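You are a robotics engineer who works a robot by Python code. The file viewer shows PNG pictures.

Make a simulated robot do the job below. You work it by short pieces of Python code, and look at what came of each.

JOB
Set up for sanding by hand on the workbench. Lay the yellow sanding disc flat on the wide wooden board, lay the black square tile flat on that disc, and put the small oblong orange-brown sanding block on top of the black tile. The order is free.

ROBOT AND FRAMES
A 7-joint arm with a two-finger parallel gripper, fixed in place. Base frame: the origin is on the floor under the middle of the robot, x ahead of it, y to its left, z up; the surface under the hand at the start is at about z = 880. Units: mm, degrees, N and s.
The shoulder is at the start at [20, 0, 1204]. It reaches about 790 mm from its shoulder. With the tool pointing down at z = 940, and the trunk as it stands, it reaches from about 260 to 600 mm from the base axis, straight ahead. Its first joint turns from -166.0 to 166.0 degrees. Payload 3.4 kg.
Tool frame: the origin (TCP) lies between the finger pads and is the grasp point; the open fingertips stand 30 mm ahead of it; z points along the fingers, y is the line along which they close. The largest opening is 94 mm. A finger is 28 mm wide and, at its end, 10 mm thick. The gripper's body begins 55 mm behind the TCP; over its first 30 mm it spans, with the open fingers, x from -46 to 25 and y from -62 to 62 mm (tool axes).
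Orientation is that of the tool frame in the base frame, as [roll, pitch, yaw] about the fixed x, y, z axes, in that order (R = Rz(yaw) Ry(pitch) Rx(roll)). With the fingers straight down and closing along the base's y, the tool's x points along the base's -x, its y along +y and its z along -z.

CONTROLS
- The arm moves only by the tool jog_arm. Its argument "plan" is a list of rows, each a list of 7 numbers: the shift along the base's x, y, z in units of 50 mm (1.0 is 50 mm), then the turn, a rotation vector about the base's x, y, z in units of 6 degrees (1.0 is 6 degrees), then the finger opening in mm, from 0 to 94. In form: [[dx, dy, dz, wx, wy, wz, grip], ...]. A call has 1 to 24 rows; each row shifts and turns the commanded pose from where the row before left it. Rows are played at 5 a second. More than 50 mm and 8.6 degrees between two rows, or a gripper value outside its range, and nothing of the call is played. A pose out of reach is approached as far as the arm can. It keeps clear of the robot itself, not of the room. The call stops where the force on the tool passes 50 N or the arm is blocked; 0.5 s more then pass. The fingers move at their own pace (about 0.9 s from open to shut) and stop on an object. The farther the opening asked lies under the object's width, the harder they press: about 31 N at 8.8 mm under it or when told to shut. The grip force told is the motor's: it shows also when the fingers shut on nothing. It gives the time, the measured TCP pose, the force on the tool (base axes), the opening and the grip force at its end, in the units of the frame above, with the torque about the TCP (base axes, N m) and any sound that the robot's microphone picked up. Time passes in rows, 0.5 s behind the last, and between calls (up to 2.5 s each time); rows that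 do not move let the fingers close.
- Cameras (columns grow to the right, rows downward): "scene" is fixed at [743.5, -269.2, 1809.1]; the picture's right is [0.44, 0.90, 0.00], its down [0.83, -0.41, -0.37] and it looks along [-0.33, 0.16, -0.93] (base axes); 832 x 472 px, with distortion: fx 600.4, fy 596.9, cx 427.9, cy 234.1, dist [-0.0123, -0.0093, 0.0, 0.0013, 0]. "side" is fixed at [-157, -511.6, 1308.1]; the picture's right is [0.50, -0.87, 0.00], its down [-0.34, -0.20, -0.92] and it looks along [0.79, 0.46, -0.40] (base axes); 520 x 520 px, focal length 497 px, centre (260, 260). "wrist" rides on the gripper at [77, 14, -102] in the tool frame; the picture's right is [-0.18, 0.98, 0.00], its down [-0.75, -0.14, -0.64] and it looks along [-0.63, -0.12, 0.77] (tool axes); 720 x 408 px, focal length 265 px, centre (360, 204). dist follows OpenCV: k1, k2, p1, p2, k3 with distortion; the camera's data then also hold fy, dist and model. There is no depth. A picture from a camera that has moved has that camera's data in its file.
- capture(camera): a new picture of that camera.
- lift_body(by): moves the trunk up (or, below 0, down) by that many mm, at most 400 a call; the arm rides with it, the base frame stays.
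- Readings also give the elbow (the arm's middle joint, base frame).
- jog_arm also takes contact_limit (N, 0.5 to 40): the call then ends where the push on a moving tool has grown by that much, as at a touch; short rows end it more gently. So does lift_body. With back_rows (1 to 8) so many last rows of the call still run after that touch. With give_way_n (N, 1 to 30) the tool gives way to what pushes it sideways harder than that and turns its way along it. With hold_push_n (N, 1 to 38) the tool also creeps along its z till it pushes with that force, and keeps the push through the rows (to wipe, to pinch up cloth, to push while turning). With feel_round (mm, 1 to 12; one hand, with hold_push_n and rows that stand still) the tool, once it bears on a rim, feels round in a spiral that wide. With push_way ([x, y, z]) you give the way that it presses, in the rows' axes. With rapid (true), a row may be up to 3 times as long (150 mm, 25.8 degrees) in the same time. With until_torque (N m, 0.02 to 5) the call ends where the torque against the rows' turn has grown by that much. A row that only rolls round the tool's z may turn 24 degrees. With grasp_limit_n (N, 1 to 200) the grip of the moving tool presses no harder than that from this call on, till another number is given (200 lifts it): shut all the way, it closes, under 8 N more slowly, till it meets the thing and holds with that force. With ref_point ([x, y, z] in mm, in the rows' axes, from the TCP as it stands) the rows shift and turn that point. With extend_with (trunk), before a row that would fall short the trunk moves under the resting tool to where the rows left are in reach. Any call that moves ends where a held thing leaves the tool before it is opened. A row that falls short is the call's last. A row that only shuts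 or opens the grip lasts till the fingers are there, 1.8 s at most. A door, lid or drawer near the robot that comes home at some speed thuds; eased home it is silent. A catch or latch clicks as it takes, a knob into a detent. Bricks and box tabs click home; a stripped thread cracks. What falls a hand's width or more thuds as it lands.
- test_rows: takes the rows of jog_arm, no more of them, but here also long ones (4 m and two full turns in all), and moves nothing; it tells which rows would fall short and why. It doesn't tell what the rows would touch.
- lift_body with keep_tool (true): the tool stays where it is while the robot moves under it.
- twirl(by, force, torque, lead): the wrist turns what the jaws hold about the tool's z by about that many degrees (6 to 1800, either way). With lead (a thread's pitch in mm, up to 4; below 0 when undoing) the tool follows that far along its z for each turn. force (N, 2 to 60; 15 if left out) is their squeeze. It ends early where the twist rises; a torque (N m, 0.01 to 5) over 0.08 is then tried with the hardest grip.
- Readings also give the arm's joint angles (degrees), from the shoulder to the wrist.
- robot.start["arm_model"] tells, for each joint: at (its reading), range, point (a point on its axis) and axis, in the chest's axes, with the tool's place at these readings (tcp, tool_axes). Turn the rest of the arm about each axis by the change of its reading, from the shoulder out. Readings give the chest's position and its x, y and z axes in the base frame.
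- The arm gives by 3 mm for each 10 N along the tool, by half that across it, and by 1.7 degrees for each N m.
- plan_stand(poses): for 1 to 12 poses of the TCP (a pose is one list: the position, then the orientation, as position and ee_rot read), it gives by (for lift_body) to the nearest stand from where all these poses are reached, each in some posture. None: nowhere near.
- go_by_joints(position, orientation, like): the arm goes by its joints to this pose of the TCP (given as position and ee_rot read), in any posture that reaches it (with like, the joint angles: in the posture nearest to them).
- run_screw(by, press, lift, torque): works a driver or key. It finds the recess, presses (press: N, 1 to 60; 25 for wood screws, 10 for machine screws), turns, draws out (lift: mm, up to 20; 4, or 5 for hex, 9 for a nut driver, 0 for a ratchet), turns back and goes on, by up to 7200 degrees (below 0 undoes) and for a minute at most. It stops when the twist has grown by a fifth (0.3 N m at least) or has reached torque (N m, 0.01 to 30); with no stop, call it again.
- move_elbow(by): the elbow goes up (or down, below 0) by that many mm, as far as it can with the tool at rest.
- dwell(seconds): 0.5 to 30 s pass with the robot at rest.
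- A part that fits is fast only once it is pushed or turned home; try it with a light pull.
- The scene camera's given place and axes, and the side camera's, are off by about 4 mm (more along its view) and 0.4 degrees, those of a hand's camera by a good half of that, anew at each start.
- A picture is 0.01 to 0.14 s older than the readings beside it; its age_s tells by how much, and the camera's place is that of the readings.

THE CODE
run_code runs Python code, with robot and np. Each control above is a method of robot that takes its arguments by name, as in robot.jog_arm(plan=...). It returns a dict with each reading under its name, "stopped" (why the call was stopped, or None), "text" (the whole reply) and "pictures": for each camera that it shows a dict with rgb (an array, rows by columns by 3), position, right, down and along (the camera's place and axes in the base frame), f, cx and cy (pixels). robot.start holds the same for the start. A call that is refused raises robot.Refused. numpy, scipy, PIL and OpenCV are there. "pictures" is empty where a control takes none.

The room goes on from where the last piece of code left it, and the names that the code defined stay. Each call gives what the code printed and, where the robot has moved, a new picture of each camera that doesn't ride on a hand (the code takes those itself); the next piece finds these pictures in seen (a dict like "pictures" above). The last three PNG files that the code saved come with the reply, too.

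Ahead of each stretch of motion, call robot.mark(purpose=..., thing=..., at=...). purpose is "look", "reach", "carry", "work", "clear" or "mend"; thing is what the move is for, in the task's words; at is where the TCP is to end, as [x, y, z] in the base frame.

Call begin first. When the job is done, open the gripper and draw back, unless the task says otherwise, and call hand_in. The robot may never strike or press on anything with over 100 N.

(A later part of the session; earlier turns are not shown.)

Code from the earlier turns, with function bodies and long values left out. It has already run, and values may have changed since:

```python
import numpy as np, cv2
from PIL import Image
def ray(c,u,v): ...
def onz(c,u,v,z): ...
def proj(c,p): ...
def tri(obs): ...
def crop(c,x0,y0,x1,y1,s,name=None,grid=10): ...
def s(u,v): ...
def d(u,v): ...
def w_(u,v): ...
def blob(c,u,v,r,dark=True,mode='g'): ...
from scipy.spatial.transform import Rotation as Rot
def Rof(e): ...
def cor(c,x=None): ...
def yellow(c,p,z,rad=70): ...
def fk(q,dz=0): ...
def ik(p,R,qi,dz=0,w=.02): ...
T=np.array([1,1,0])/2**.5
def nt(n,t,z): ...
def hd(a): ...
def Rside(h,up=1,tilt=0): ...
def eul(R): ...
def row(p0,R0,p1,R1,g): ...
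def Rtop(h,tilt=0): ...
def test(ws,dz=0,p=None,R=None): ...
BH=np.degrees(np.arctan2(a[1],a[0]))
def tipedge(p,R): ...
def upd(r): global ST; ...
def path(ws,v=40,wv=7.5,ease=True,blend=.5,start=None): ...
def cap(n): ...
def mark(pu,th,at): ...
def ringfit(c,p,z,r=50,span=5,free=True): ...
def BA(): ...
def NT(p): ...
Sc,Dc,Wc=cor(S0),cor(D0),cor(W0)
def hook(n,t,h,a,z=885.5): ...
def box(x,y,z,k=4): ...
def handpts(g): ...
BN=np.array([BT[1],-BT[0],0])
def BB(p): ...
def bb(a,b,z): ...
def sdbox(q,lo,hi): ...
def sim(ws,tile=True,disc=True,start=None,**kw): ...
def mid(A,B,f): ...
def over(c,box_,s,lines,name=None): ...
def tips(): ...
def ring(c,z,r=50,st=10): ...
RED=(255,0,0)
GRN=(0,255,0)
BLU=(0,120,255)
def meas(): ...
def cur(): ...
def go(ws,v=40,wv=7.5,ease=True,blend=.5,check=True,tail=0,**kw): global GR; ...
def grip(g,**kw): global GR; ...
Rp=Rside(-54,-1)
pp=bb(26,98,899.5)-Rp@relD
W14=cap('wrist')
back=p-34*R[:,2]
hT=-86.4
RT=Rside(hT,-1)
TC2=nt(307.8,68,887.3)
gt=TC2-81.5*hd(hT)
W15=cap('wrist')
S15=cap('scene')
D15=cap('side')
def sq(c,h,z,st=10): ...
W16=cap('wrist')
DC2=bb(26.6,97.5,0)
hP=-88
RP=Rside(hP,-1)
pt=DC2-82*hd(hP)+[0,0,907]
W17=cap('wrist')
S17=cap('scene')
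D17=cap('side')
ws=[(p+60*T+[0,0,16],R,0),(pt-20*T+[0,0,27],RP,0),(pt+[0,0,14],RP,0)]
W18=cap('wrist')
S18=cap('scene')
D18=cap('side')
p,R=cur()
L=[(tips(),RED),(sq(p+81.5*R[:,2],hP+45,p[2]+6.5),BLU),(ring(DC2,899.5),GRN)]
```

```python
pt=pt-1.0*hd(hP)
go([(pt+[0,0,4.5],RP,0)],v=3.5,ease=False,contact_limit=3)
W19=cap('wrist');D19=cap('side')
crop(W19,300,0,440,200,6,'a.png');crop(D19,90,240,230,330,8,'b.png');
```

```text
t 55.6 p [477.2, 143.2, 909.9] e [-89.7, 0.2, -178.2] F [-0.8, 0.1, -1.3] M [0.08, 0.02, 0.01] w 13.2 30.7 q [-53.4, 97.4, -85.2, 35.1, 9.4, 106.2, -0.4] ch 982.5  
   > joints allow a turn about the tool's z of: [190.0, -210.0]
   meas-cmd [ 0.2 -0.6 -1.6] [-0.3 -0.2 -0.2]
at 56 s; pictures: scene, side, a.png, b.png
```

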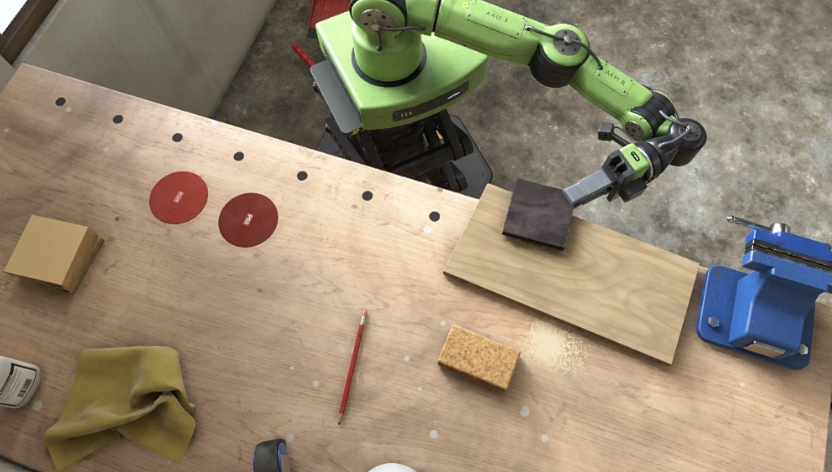

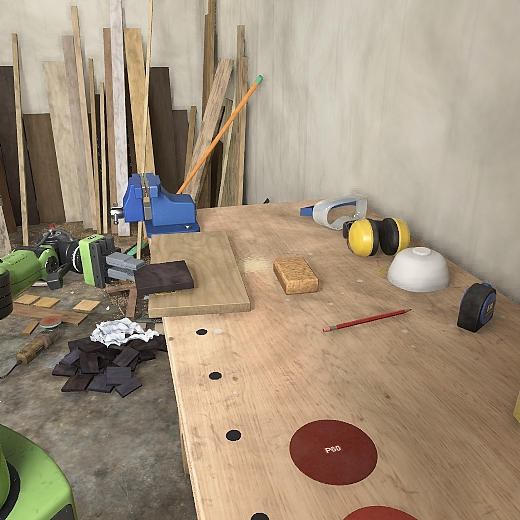

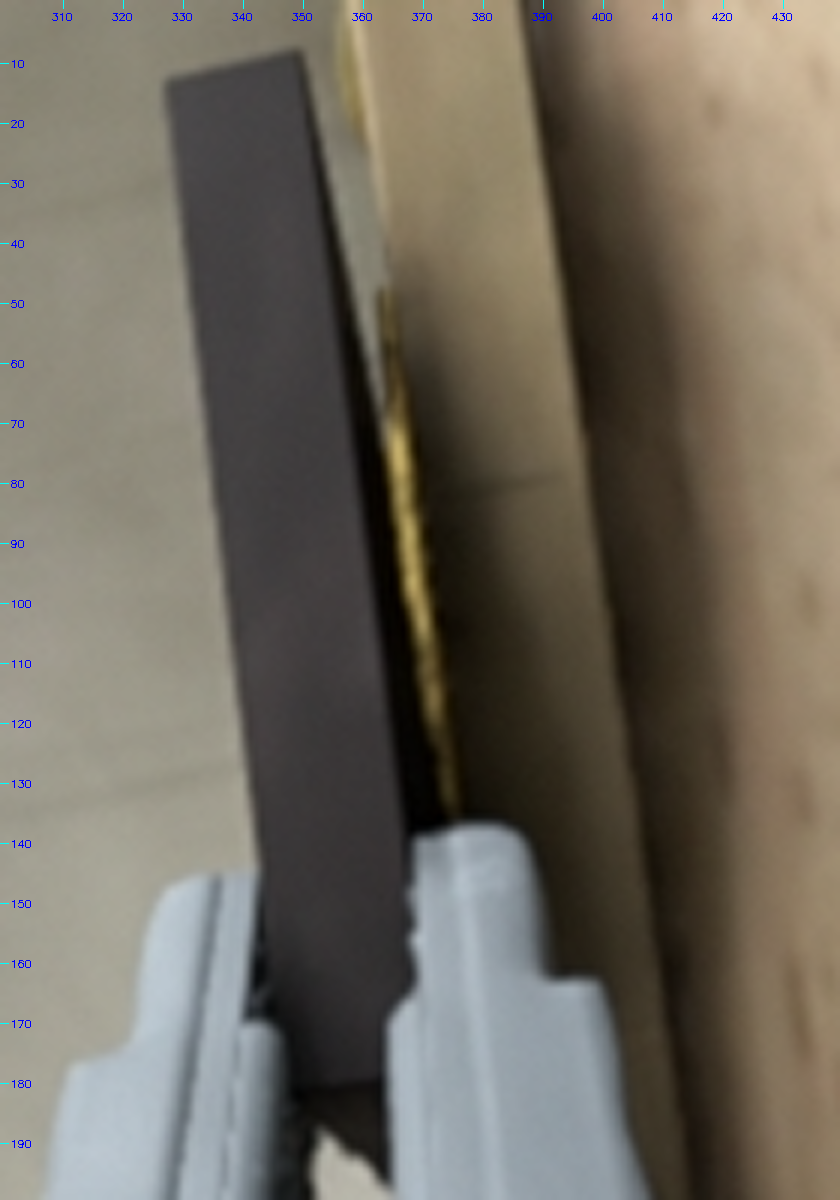

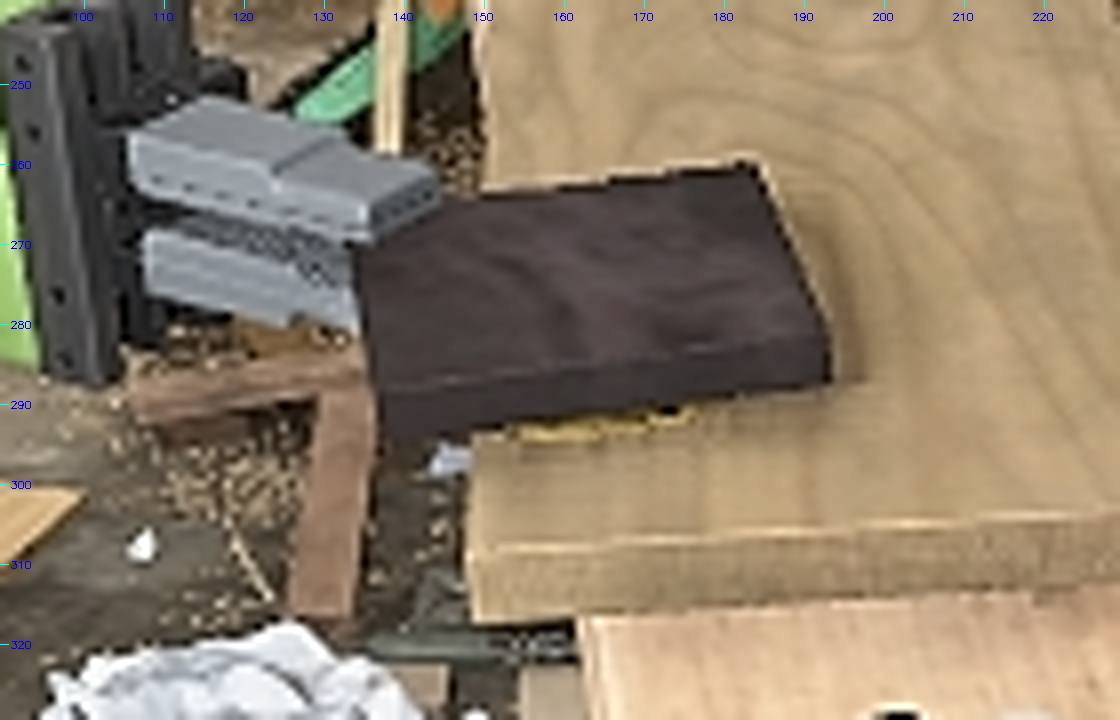

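```python
go([(pt+[0,0,1.0],RP,0)],v=2,ease=False,contact_limit=3)
p,R=cur();hB=np.degrees(np.arctan2(BN[1],BN[0]));RB=Rside(hB,-1)
ps=bb(-68,97.5,926)
mark('clear','black square tile',p-36*BN)
grip(32)
R1=Rside(-80,-1);p1=bb(-48,126,908)-30*R1[:,2]
ws=[(p1,R1,32),(ps,RB,32)]
rows=path(ws,v=18,wv=6);pp_,RR=cur()
for r in rows:
    pp_=pp_+50*np.array(r[:3]);RR=Rot.from_rotvec(np.radians(6*np.array(r[3:6]))).as_matrix()@RR
    print([BB(pp_+RR@[a,16,30]) for a in(-14,14)])
print(robot.test_rows(plan=rows)['text'])
W20=cap('wrist');D20=cap('side')
crop(W20,280,0,440,200,6,'a.png');crop(D20,90,240,230,330,8,'b.png');
```

```text
t 56.5 p [477.9, 143.1, 907.1] e [-89.7, 0.3, -178.2] F [-1.2, -0.8, -1.6] M [0.06, 0.0, 0.01] w 13.2 31.1 q [-52.9, 97.6, -85.1, 34.0, 9.3, 106.8, 0.0] ch 982.5  
   > joints allow a turn about the tool's z of: [190.0, -210.0]
   meas-cmd [ 0.9 -0.7 -0.9] [-0.3 -0.3 -0.2]
t 57.5 p [477.5, 143.0, 906.6] e [-89.7, 0.2, -178.2] F [-1.3, 0.6, -0.5] M [0.0, 0.02, -0.01] w 32.3 0.1 q [-53.0, 97.7, -85.1, 34.2, 9.4, 106.7, 0.0] ch 982.5  
   > mean force: [0.26, -0.04, -0.63]
   > joints allow a turn about the tool's z of: [190.0, -210.0]
[array([-12.7, 140.8, 892. ]), array([-29.6, 118.4, 892. ])]
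[array([-25.9, 139.5, 892. ]), array([-41.5, 116.3, 892. ])]
[array([-38.8, 137.2, 892.7]), array([-52.7, 112.9, 892.7])]
[array([-39.5, 132.7, 895.7]), array([-51. , 107.1, 895.7])]
[array([-38.7, 127.7, 899.1]), array([-47.5, 101.2, 899.1])]
[array([-38.1, 122.7, 902.5]), array([-44.2,  95.4, 902.5])]
[array([-37.9, 117.7, 905.9]), array([-41.2,  89.9, 905.9])]
[array([-37.9, 113.6, 908.6]), array([-39. ,  85.6, 908.6])]
[array([-38. , 111.5, 910. ]), array([-38. ,  83.5, 910. ])]
every row is in reach
at 58 s; pictures: scene, side, a.png, b.png
```

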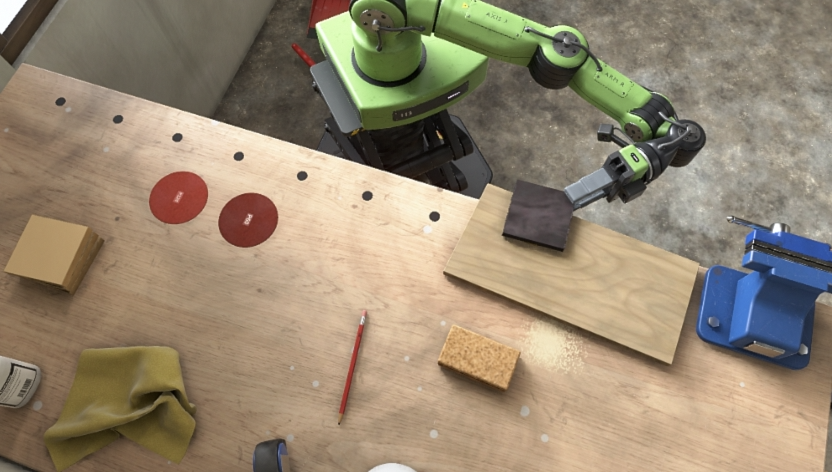

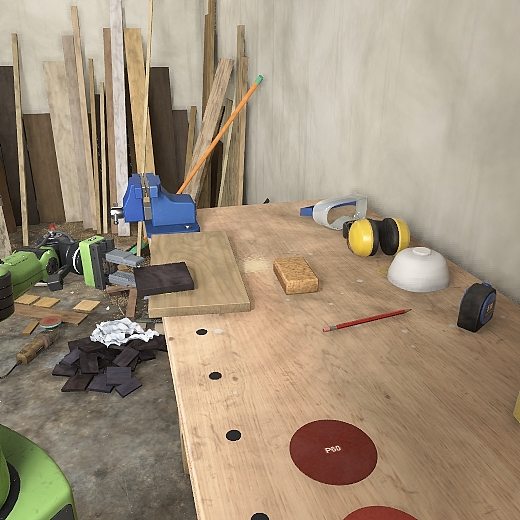

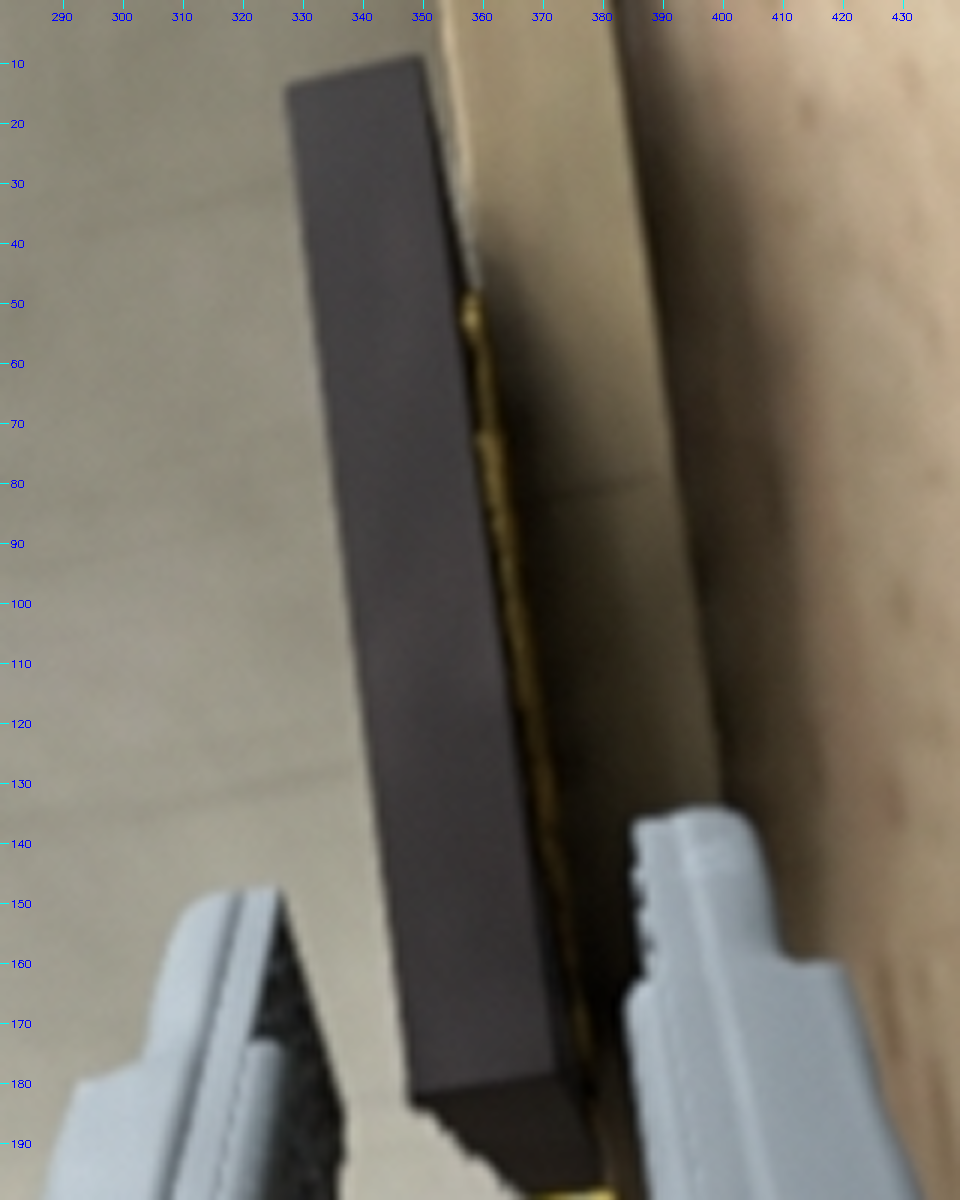

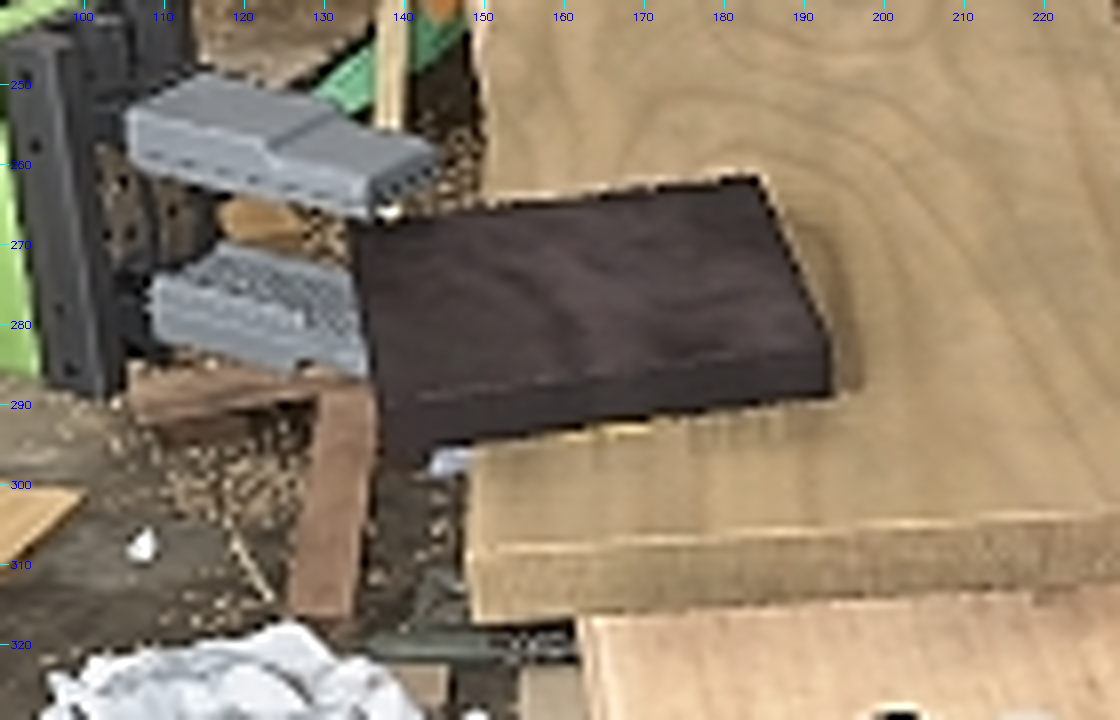

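```python
ps=bb(-68,98,922.5)
go([(p1,R1,32),(ps,RB,32)],v=18,wv=6)
W21=cap('wrist')
mark('work','black square tile and yellow sanding disc',bb(-14,98,926))
go([(bb(-39,98,924),RB,32)],v=4.5,ease=False,contact_limit=4)
W22=cap('wrist');S22=cap('scene');D22=cap('side')
Image.fromarray(np.hstack([crop(W21,320,20,460,220,5),crop(W22,320,20,460,220,5)])).save('a.png')
L=[(tips(),RED),(sq(bb(41,98,0),hB,913),BLU),(ring(bb(41,98,0),899.5),GRN)]
over(D22,(90,240,230,330),8,L,'b.png');over(S22,(480,160,620,270),8,L,'c.png');
```

```text
t 59.7 p [419.2, 133.9, 921.9] e [-89.7, 0.1, -139.8] F [-0.7, 0.2, 0.2] M [0.0, -0.01, 0.01] w 32.3 0.0 q [-92.6, 88.4, -72.4, 108.5, 14.7, 34.6, 4.8] ch 983.2  
   > joints allow a turn about the tool's z of: [180.0, -190.0]
   meas-cmd [ 0.3  0.8 -0.6] [-0.2 -0.3 -0.3]
t 61.5 p [436.8, 110.9, 922.2] e [-89.6, 0.1, -139.9] F [-0.5, 0.6, 0.9] M [-0.02, -0.02, -0.02] w 32.2 0.1 q [-88.7, 88.5, -72.6, 109.3, 14.7, 30.0, 4.9] ch 983.2  
   > joints allow a turn about the tool's z of: [180.0, -190.0]
   meas-cmd [-0.9 -0.2 -1.8] [-0.2 -0.3 -0.4]
at 62 s; pictures: scene, side, a.png, b.png, c.png
```

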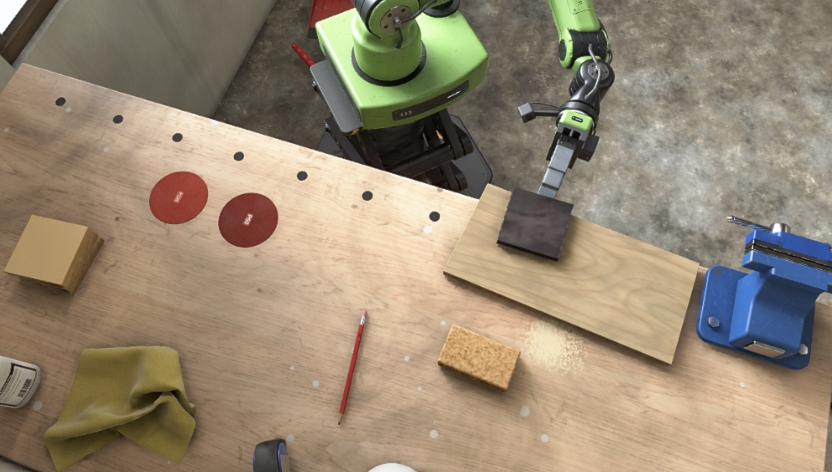

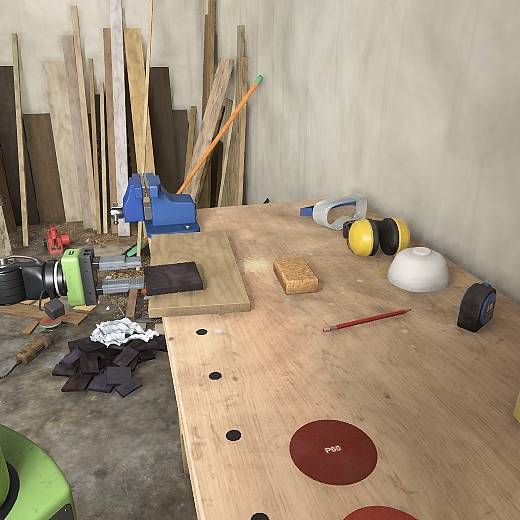

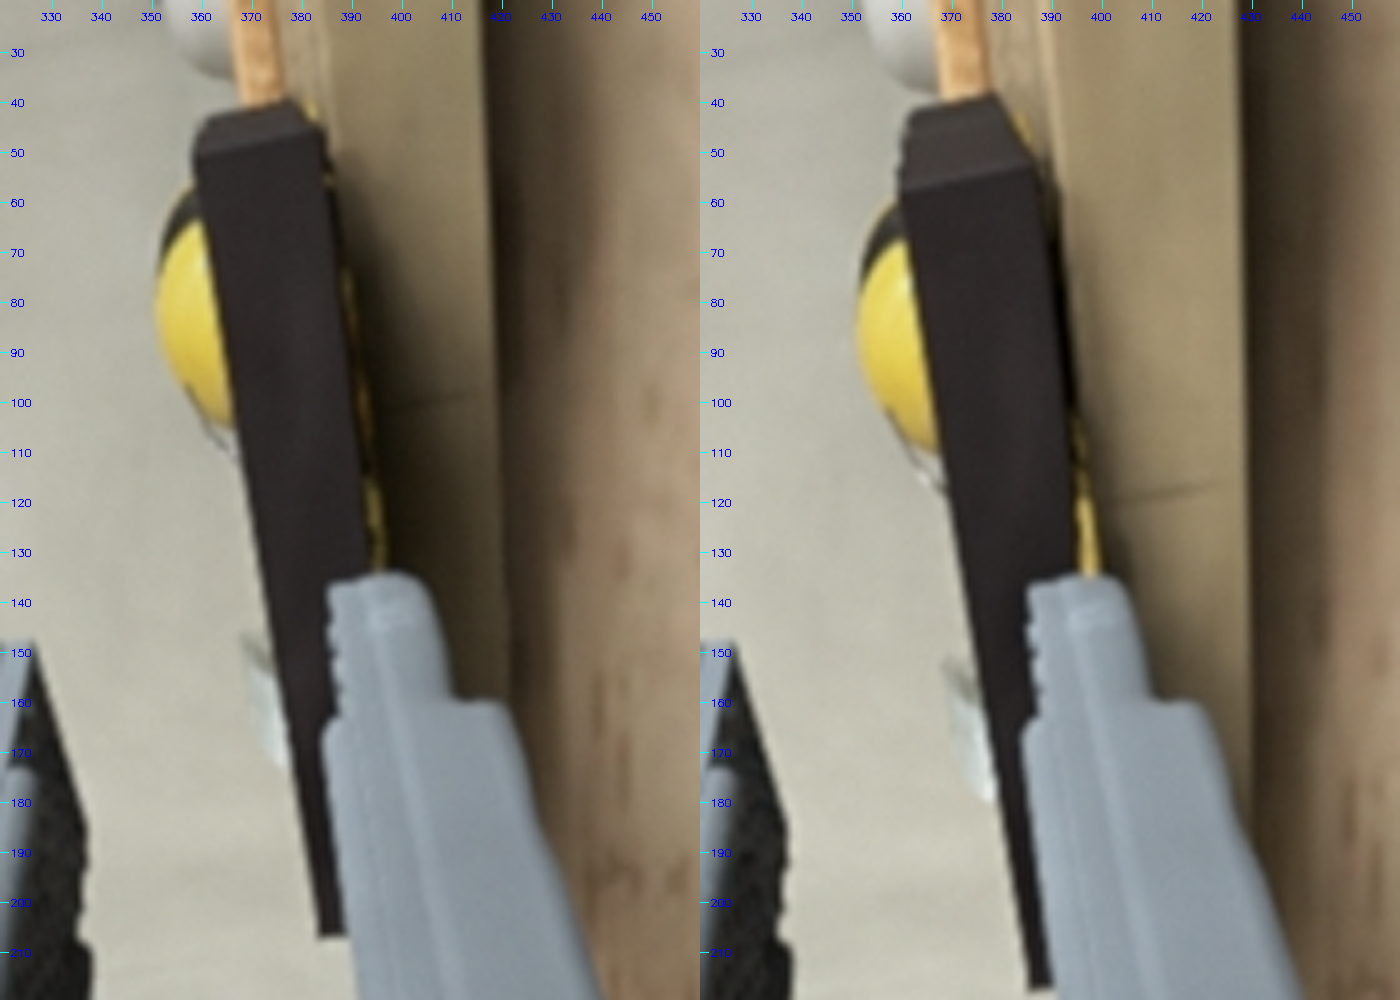

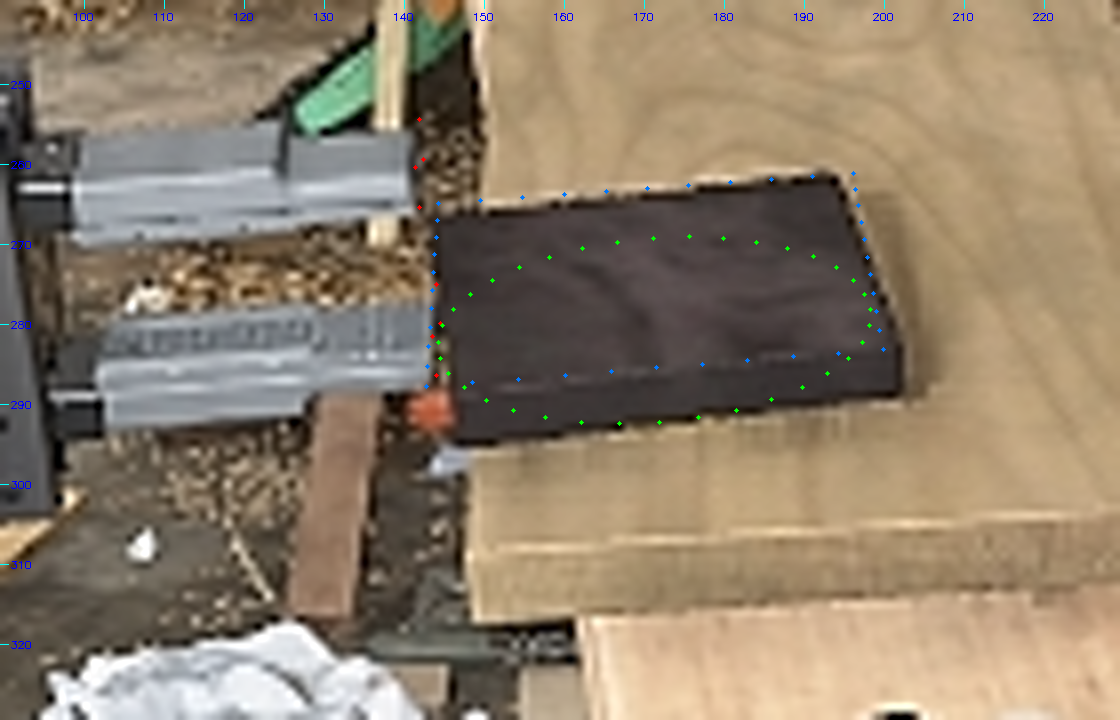

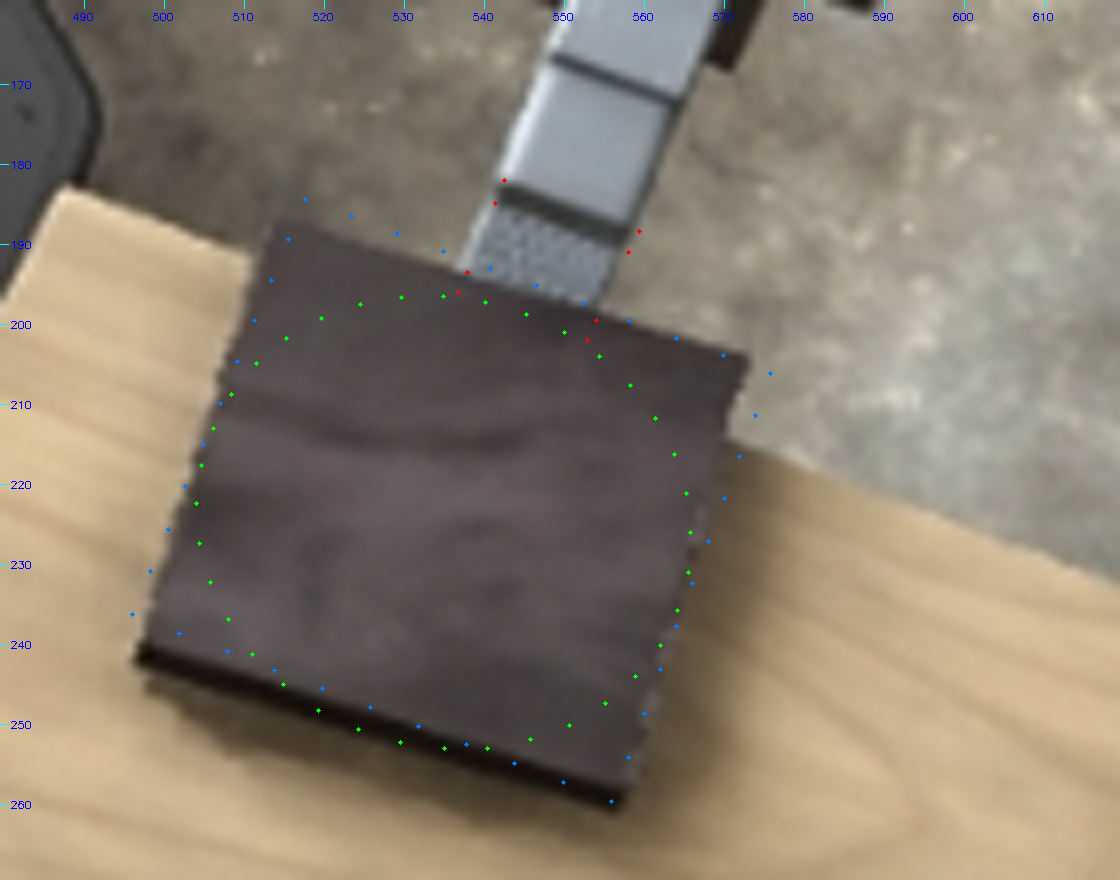

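```python
go([(bb(-34,98,926.7),RB,32)],v=3,ease=False,contact_limit=3)
W23=cap('wrist');D23=cap('side')
Image.fromarray(np.hstack([crop(W22,365,90,435,180,10),crop(W23,365,90,435,180,10)])).save('a.png')
crop(D23,90,240,230,330,8,'b.png');
```

```text
t 62.3 p [441.9, 107.2, 925.8] e [-89.6, 0.1, -139.9] F [-0.3, 0.4, -1.0] M [0.02, -0.02, -0.03] w 32.2 0.1 q [-88.0, 88.2, -73.0, 109.4, 14.7, 29.2, 4.6] ch 983.2  
   > joints allow a turn about the tool's z of: [180.0, -190.0]
   meas-cmd [ 1.  -0.1 -0.9] [-0.2 -0.3 -0.4]
at 62 s; pictures: scene, side, a.png, b.png
```

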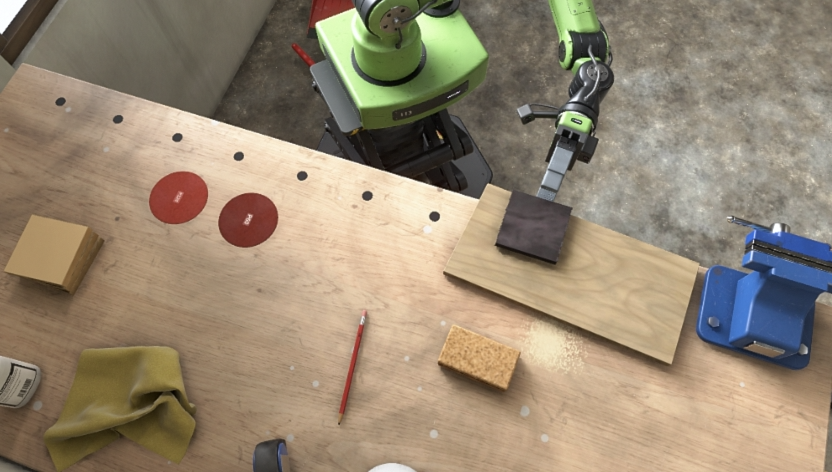

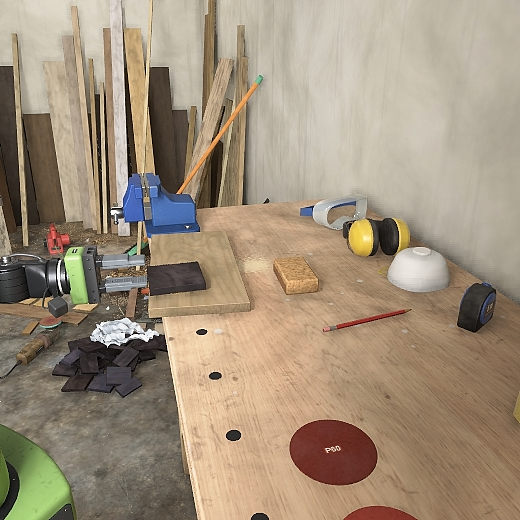

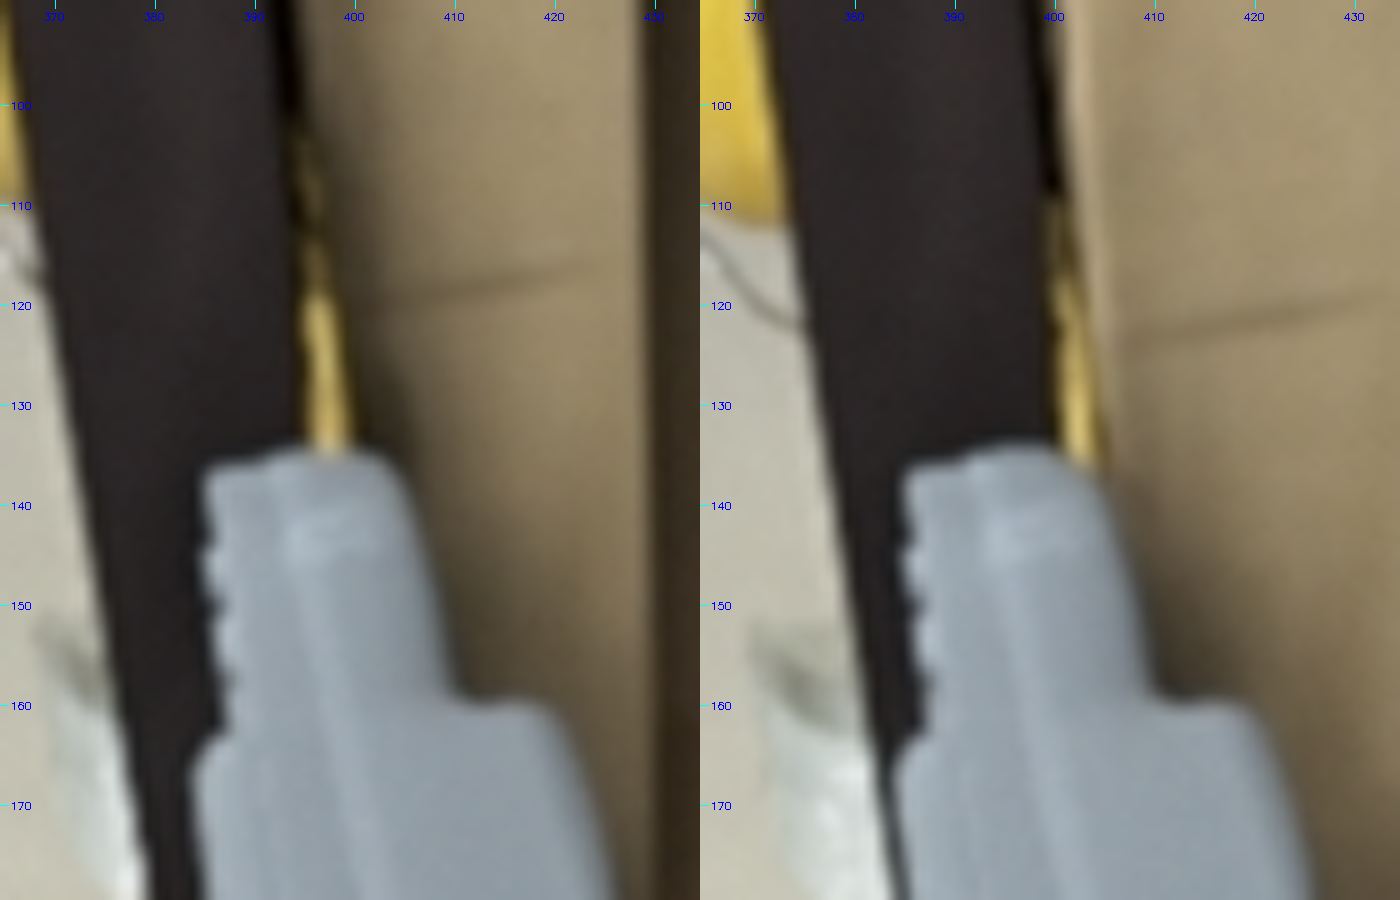

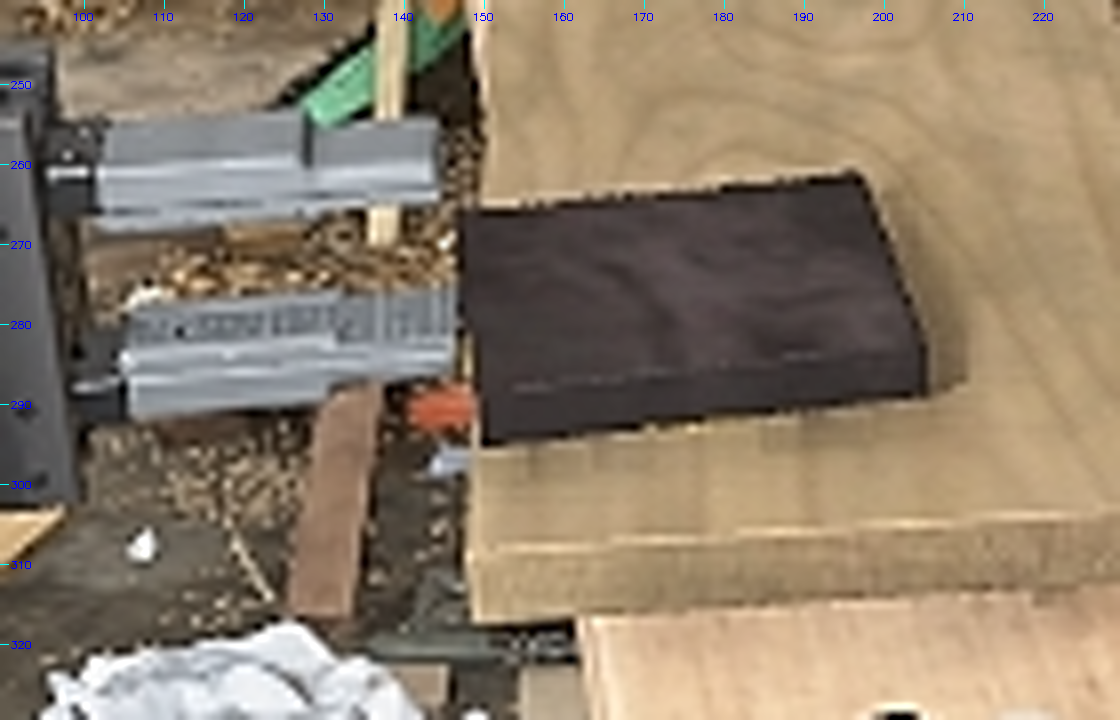

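```python
go([(bb(-25,98,926.8),RB,32)],v=3,ease=False,contact_limit=2.5)
W24=cap('wrist');D24=cap('side')
Image.fromarray(np.hstack([crop(W23,355,20,435,180,7),crop(W24,355,20,435,180,7)])).save('a.png')
crop(D24,90,240,230,330,8,'b.png');
```

```text
t 63.5 p [446.9, 100.3, 925.8] e [-89.6, 0.1, -139.9] F [-0.4, 0.4, 1.1] M [0.03, 0.03, 0.0] w 32.2 0.1 q [-86.7, 88.3, -73.1, 109.4, 14.7, 27.9, 4.5] ch 983.2  
   > joints allow a turn about the tool's z of: [180.0, -190.0]
   meas-cmd [ 0.1 -0.1 -1. ] [-0.2 -0.3 -0.4]
at 64 s; pictures: scene, side, a.png, b.png
```

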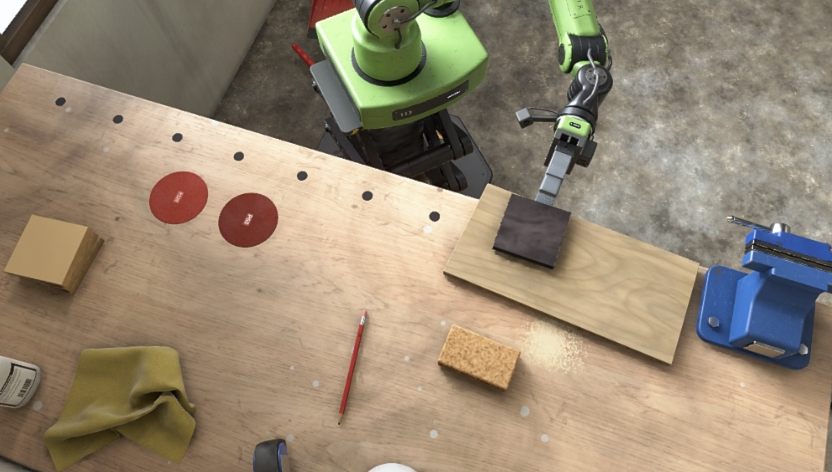

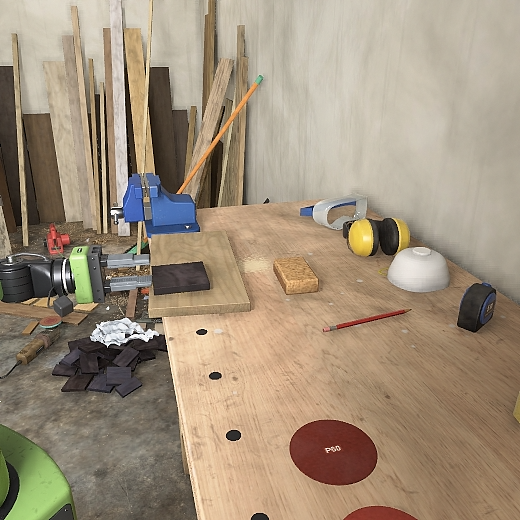

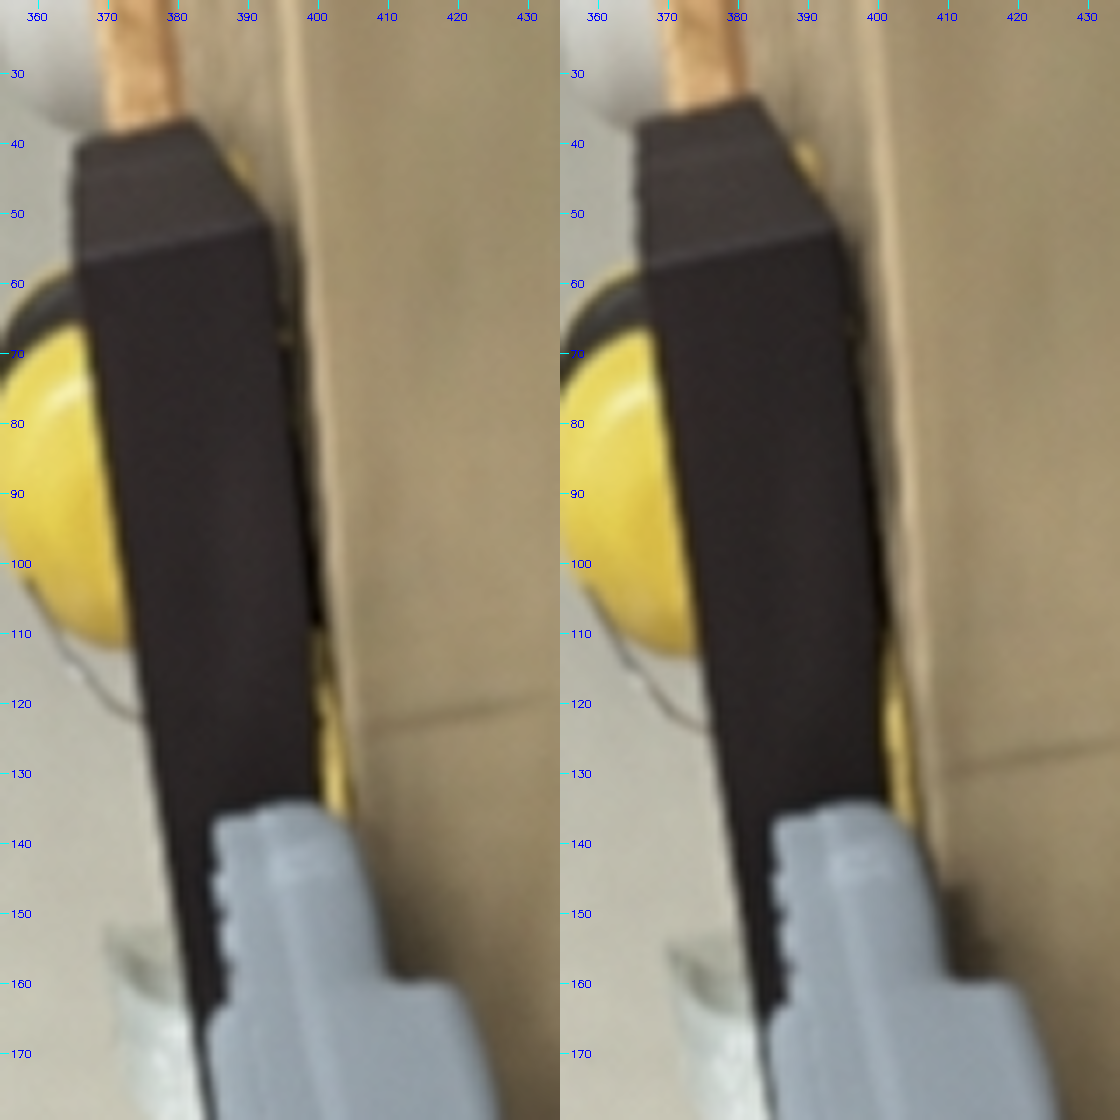

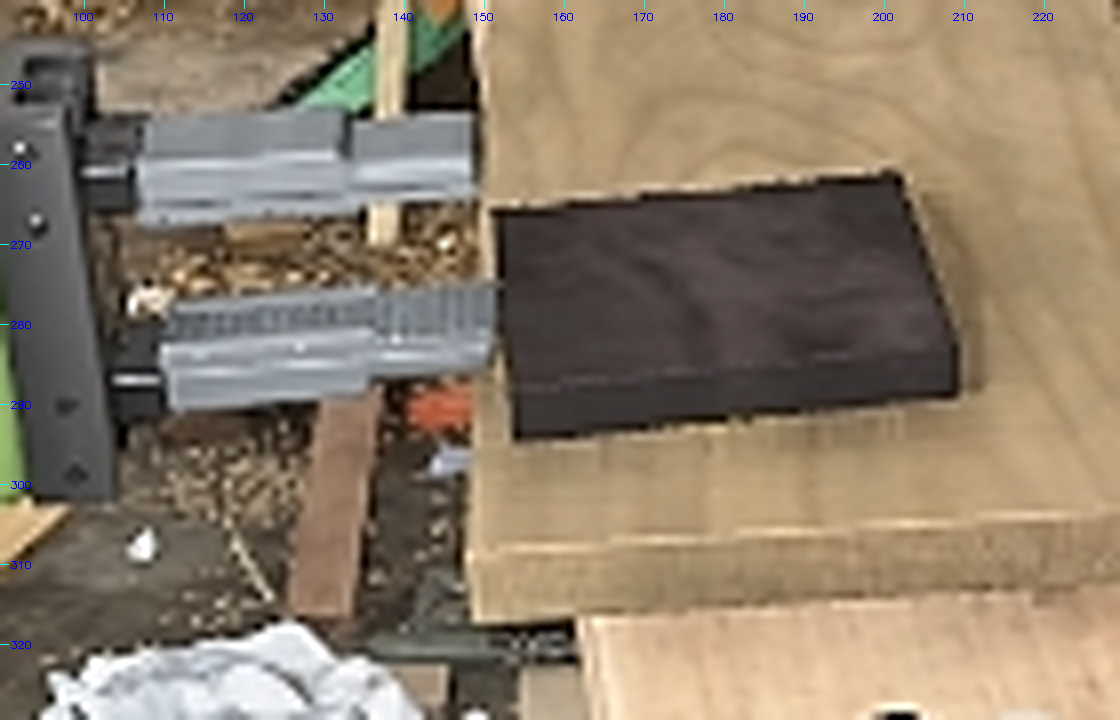

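```python
go([(bb(-13,98,926.8),RB,32)],v=4,ease=False,contact_limit=2.5)
W25=cap('wrist');D25=cap('side');S25=cap('scene')
Image.fromarray(np.hstack([crop(W24,355,20,435,180,7),crop(W25,355,20,435,180,7)])).save('a.png')
crop(D25,90,240,230,330,8,'b.png');
blk=[tri(o)[0] for o in [[(Sc,453,324),(Dc,286,280),(Wc,342.5,180)],[(Sc,437.5,361),(Dc,318,277.5),(Wc,322.5,200)],[(Sc,506,388),(Dc,302.5,256),(Wc,367.5,226)],[(Sc,520.5,351),(Dc,273,258.5),(Wc,387,208)]]]
BC=np.mean(blk,0);print(BC)
RK=Rtop(BH,32);gk=np.r_[BC[:2],892.5]-3*hd(BH)-30*RK[:,2]
p,R=cur()
ws=[(p-16*BN+[0,0,28],R,36),(bb(10,75,1020),mid(R,RK,.35),50),(gk-62*RK[:,2]-25*BN,RK,84),(gk-38*RK[:,2],RK,84)]
sim(ws,tile=False,disc=False,v=36)
print(test([w[:2] for w in ws]+[(gk,RK),(gk+[0,0,25]-5*BN,RK),(gk+[0,0,55]-30*BN,RK)],0,p,R))
```

```text
t 64.6 p [451.0, 97.5, 926.5] e [-89.6, 0.1, -139.9] F [0.2, 0.4, 1.3] M [-0.06, -0.05, 0.0] w 32.2 0.0 q [-86.1, 88.3, -73.1, 109.4, 14.8, 27.4, 4.5] ch 983.2 STOP stopped in row 3: the force on the tool changed by as much as was asked; the commanded pose now lies on the row's line, as far along as the tool got
   > joints allow a turn about the tool's z of: [180.0, -190.0]
   > stopped in row 3: the force on the tool changed by as much as was asked; the commanded pose now lies on the row's line, as far along as the tool got
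   meas-cmd [ 1.   0.8 -0.3] [-0.2 -0.3 -0.4]
[ 638.1 -132.6  907.7]
[243.2 387.1 938.5] bench 33 board 14   [-87.2  86.8 -74.4 109.6  14.6  27.9   2.5] 0
[237.7 386.  957.3] bench 51 board 30   [-88.7  83.1 -76.4 111.1  13.7  27.1  -0.2] 0
[245.6 380.8 972.1] bench 59 board 40   [-88.6  76.  -78.5 114.3  10.7  22.3  -3. ] 0
[255.  375.1 986. ] bench 68 board 49   [-88.1  68.5 -80.8 116.7   7.4  18.2  -6.7] 0
[264.4 369.5 999.8] bench 77 board 59   [-87.3  60.7 -83.3 118.    3.8  15.7 -11.3] 0
[ 273.9  363.8 1013.5] bench 88 board 70   [-86.3  52.9 -85.8 118.2   0.1  14.8 -16.3] 0
[ 293.   357.9 1016.9] bench 88 board 70   [-82.2  46.  -86.4 117.7  -4.6  13.2 -20.9] 0
[ 320.3  351.8 1011.2] bench 81 board 63   [-74.   40.6 -84.5 116.1 -10.9  11.3 -25.2] 0
[ 347.7  345.6 1005.6] bench 74 board 56   [-63.4  36.6 -81.1 113.  -18.7  11.4 -29.2] 0
[375.  339.5 999.9] bench 69 board 51   [-50.4  34.6 -76.1 108.1 -28.3  13.2 -31.6] 0
[402.4 333.4 994.2] bench 65 board 47   [-35.7  34.9 -69.7 100.9 -39.2  16.3 -31.6] 0
[429.8 327.2 988.5] bench 61 board 43   [-20.2  37.1 -61.9  90.8 -50.3  20.  -28.6] 0
[457.1 321.1 982.9] bench 59 board 41   [ -4.1  41.1 -51.5  76.8 -60.7  24.6 -22.3] 0
[484.5 315.  977.2] bench 58 board 40   [ 14.1  47.5 -33.3  56.7 -67.8  33.9 -12.9] 0
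[511.7 310.1 970.5] bench 56 board 45   [ 31.7  57.4   5.6  38.2 -54.6  59.9 -17. ] 0
[532.4 314.2 958.1] bench 45 board 51   [ 33.   65.4  20.6  26.9 -38.4  72.7 -29.2] 0
[542.5 318.4 950.2] bench 37 board 56   [ 31.5  68.8  24.6  20.8 -28.2  76.9 -37.8] 0
every row is in reach
every row is in reach
at 65 s; pictures: scene, side, a.png, b.png
```

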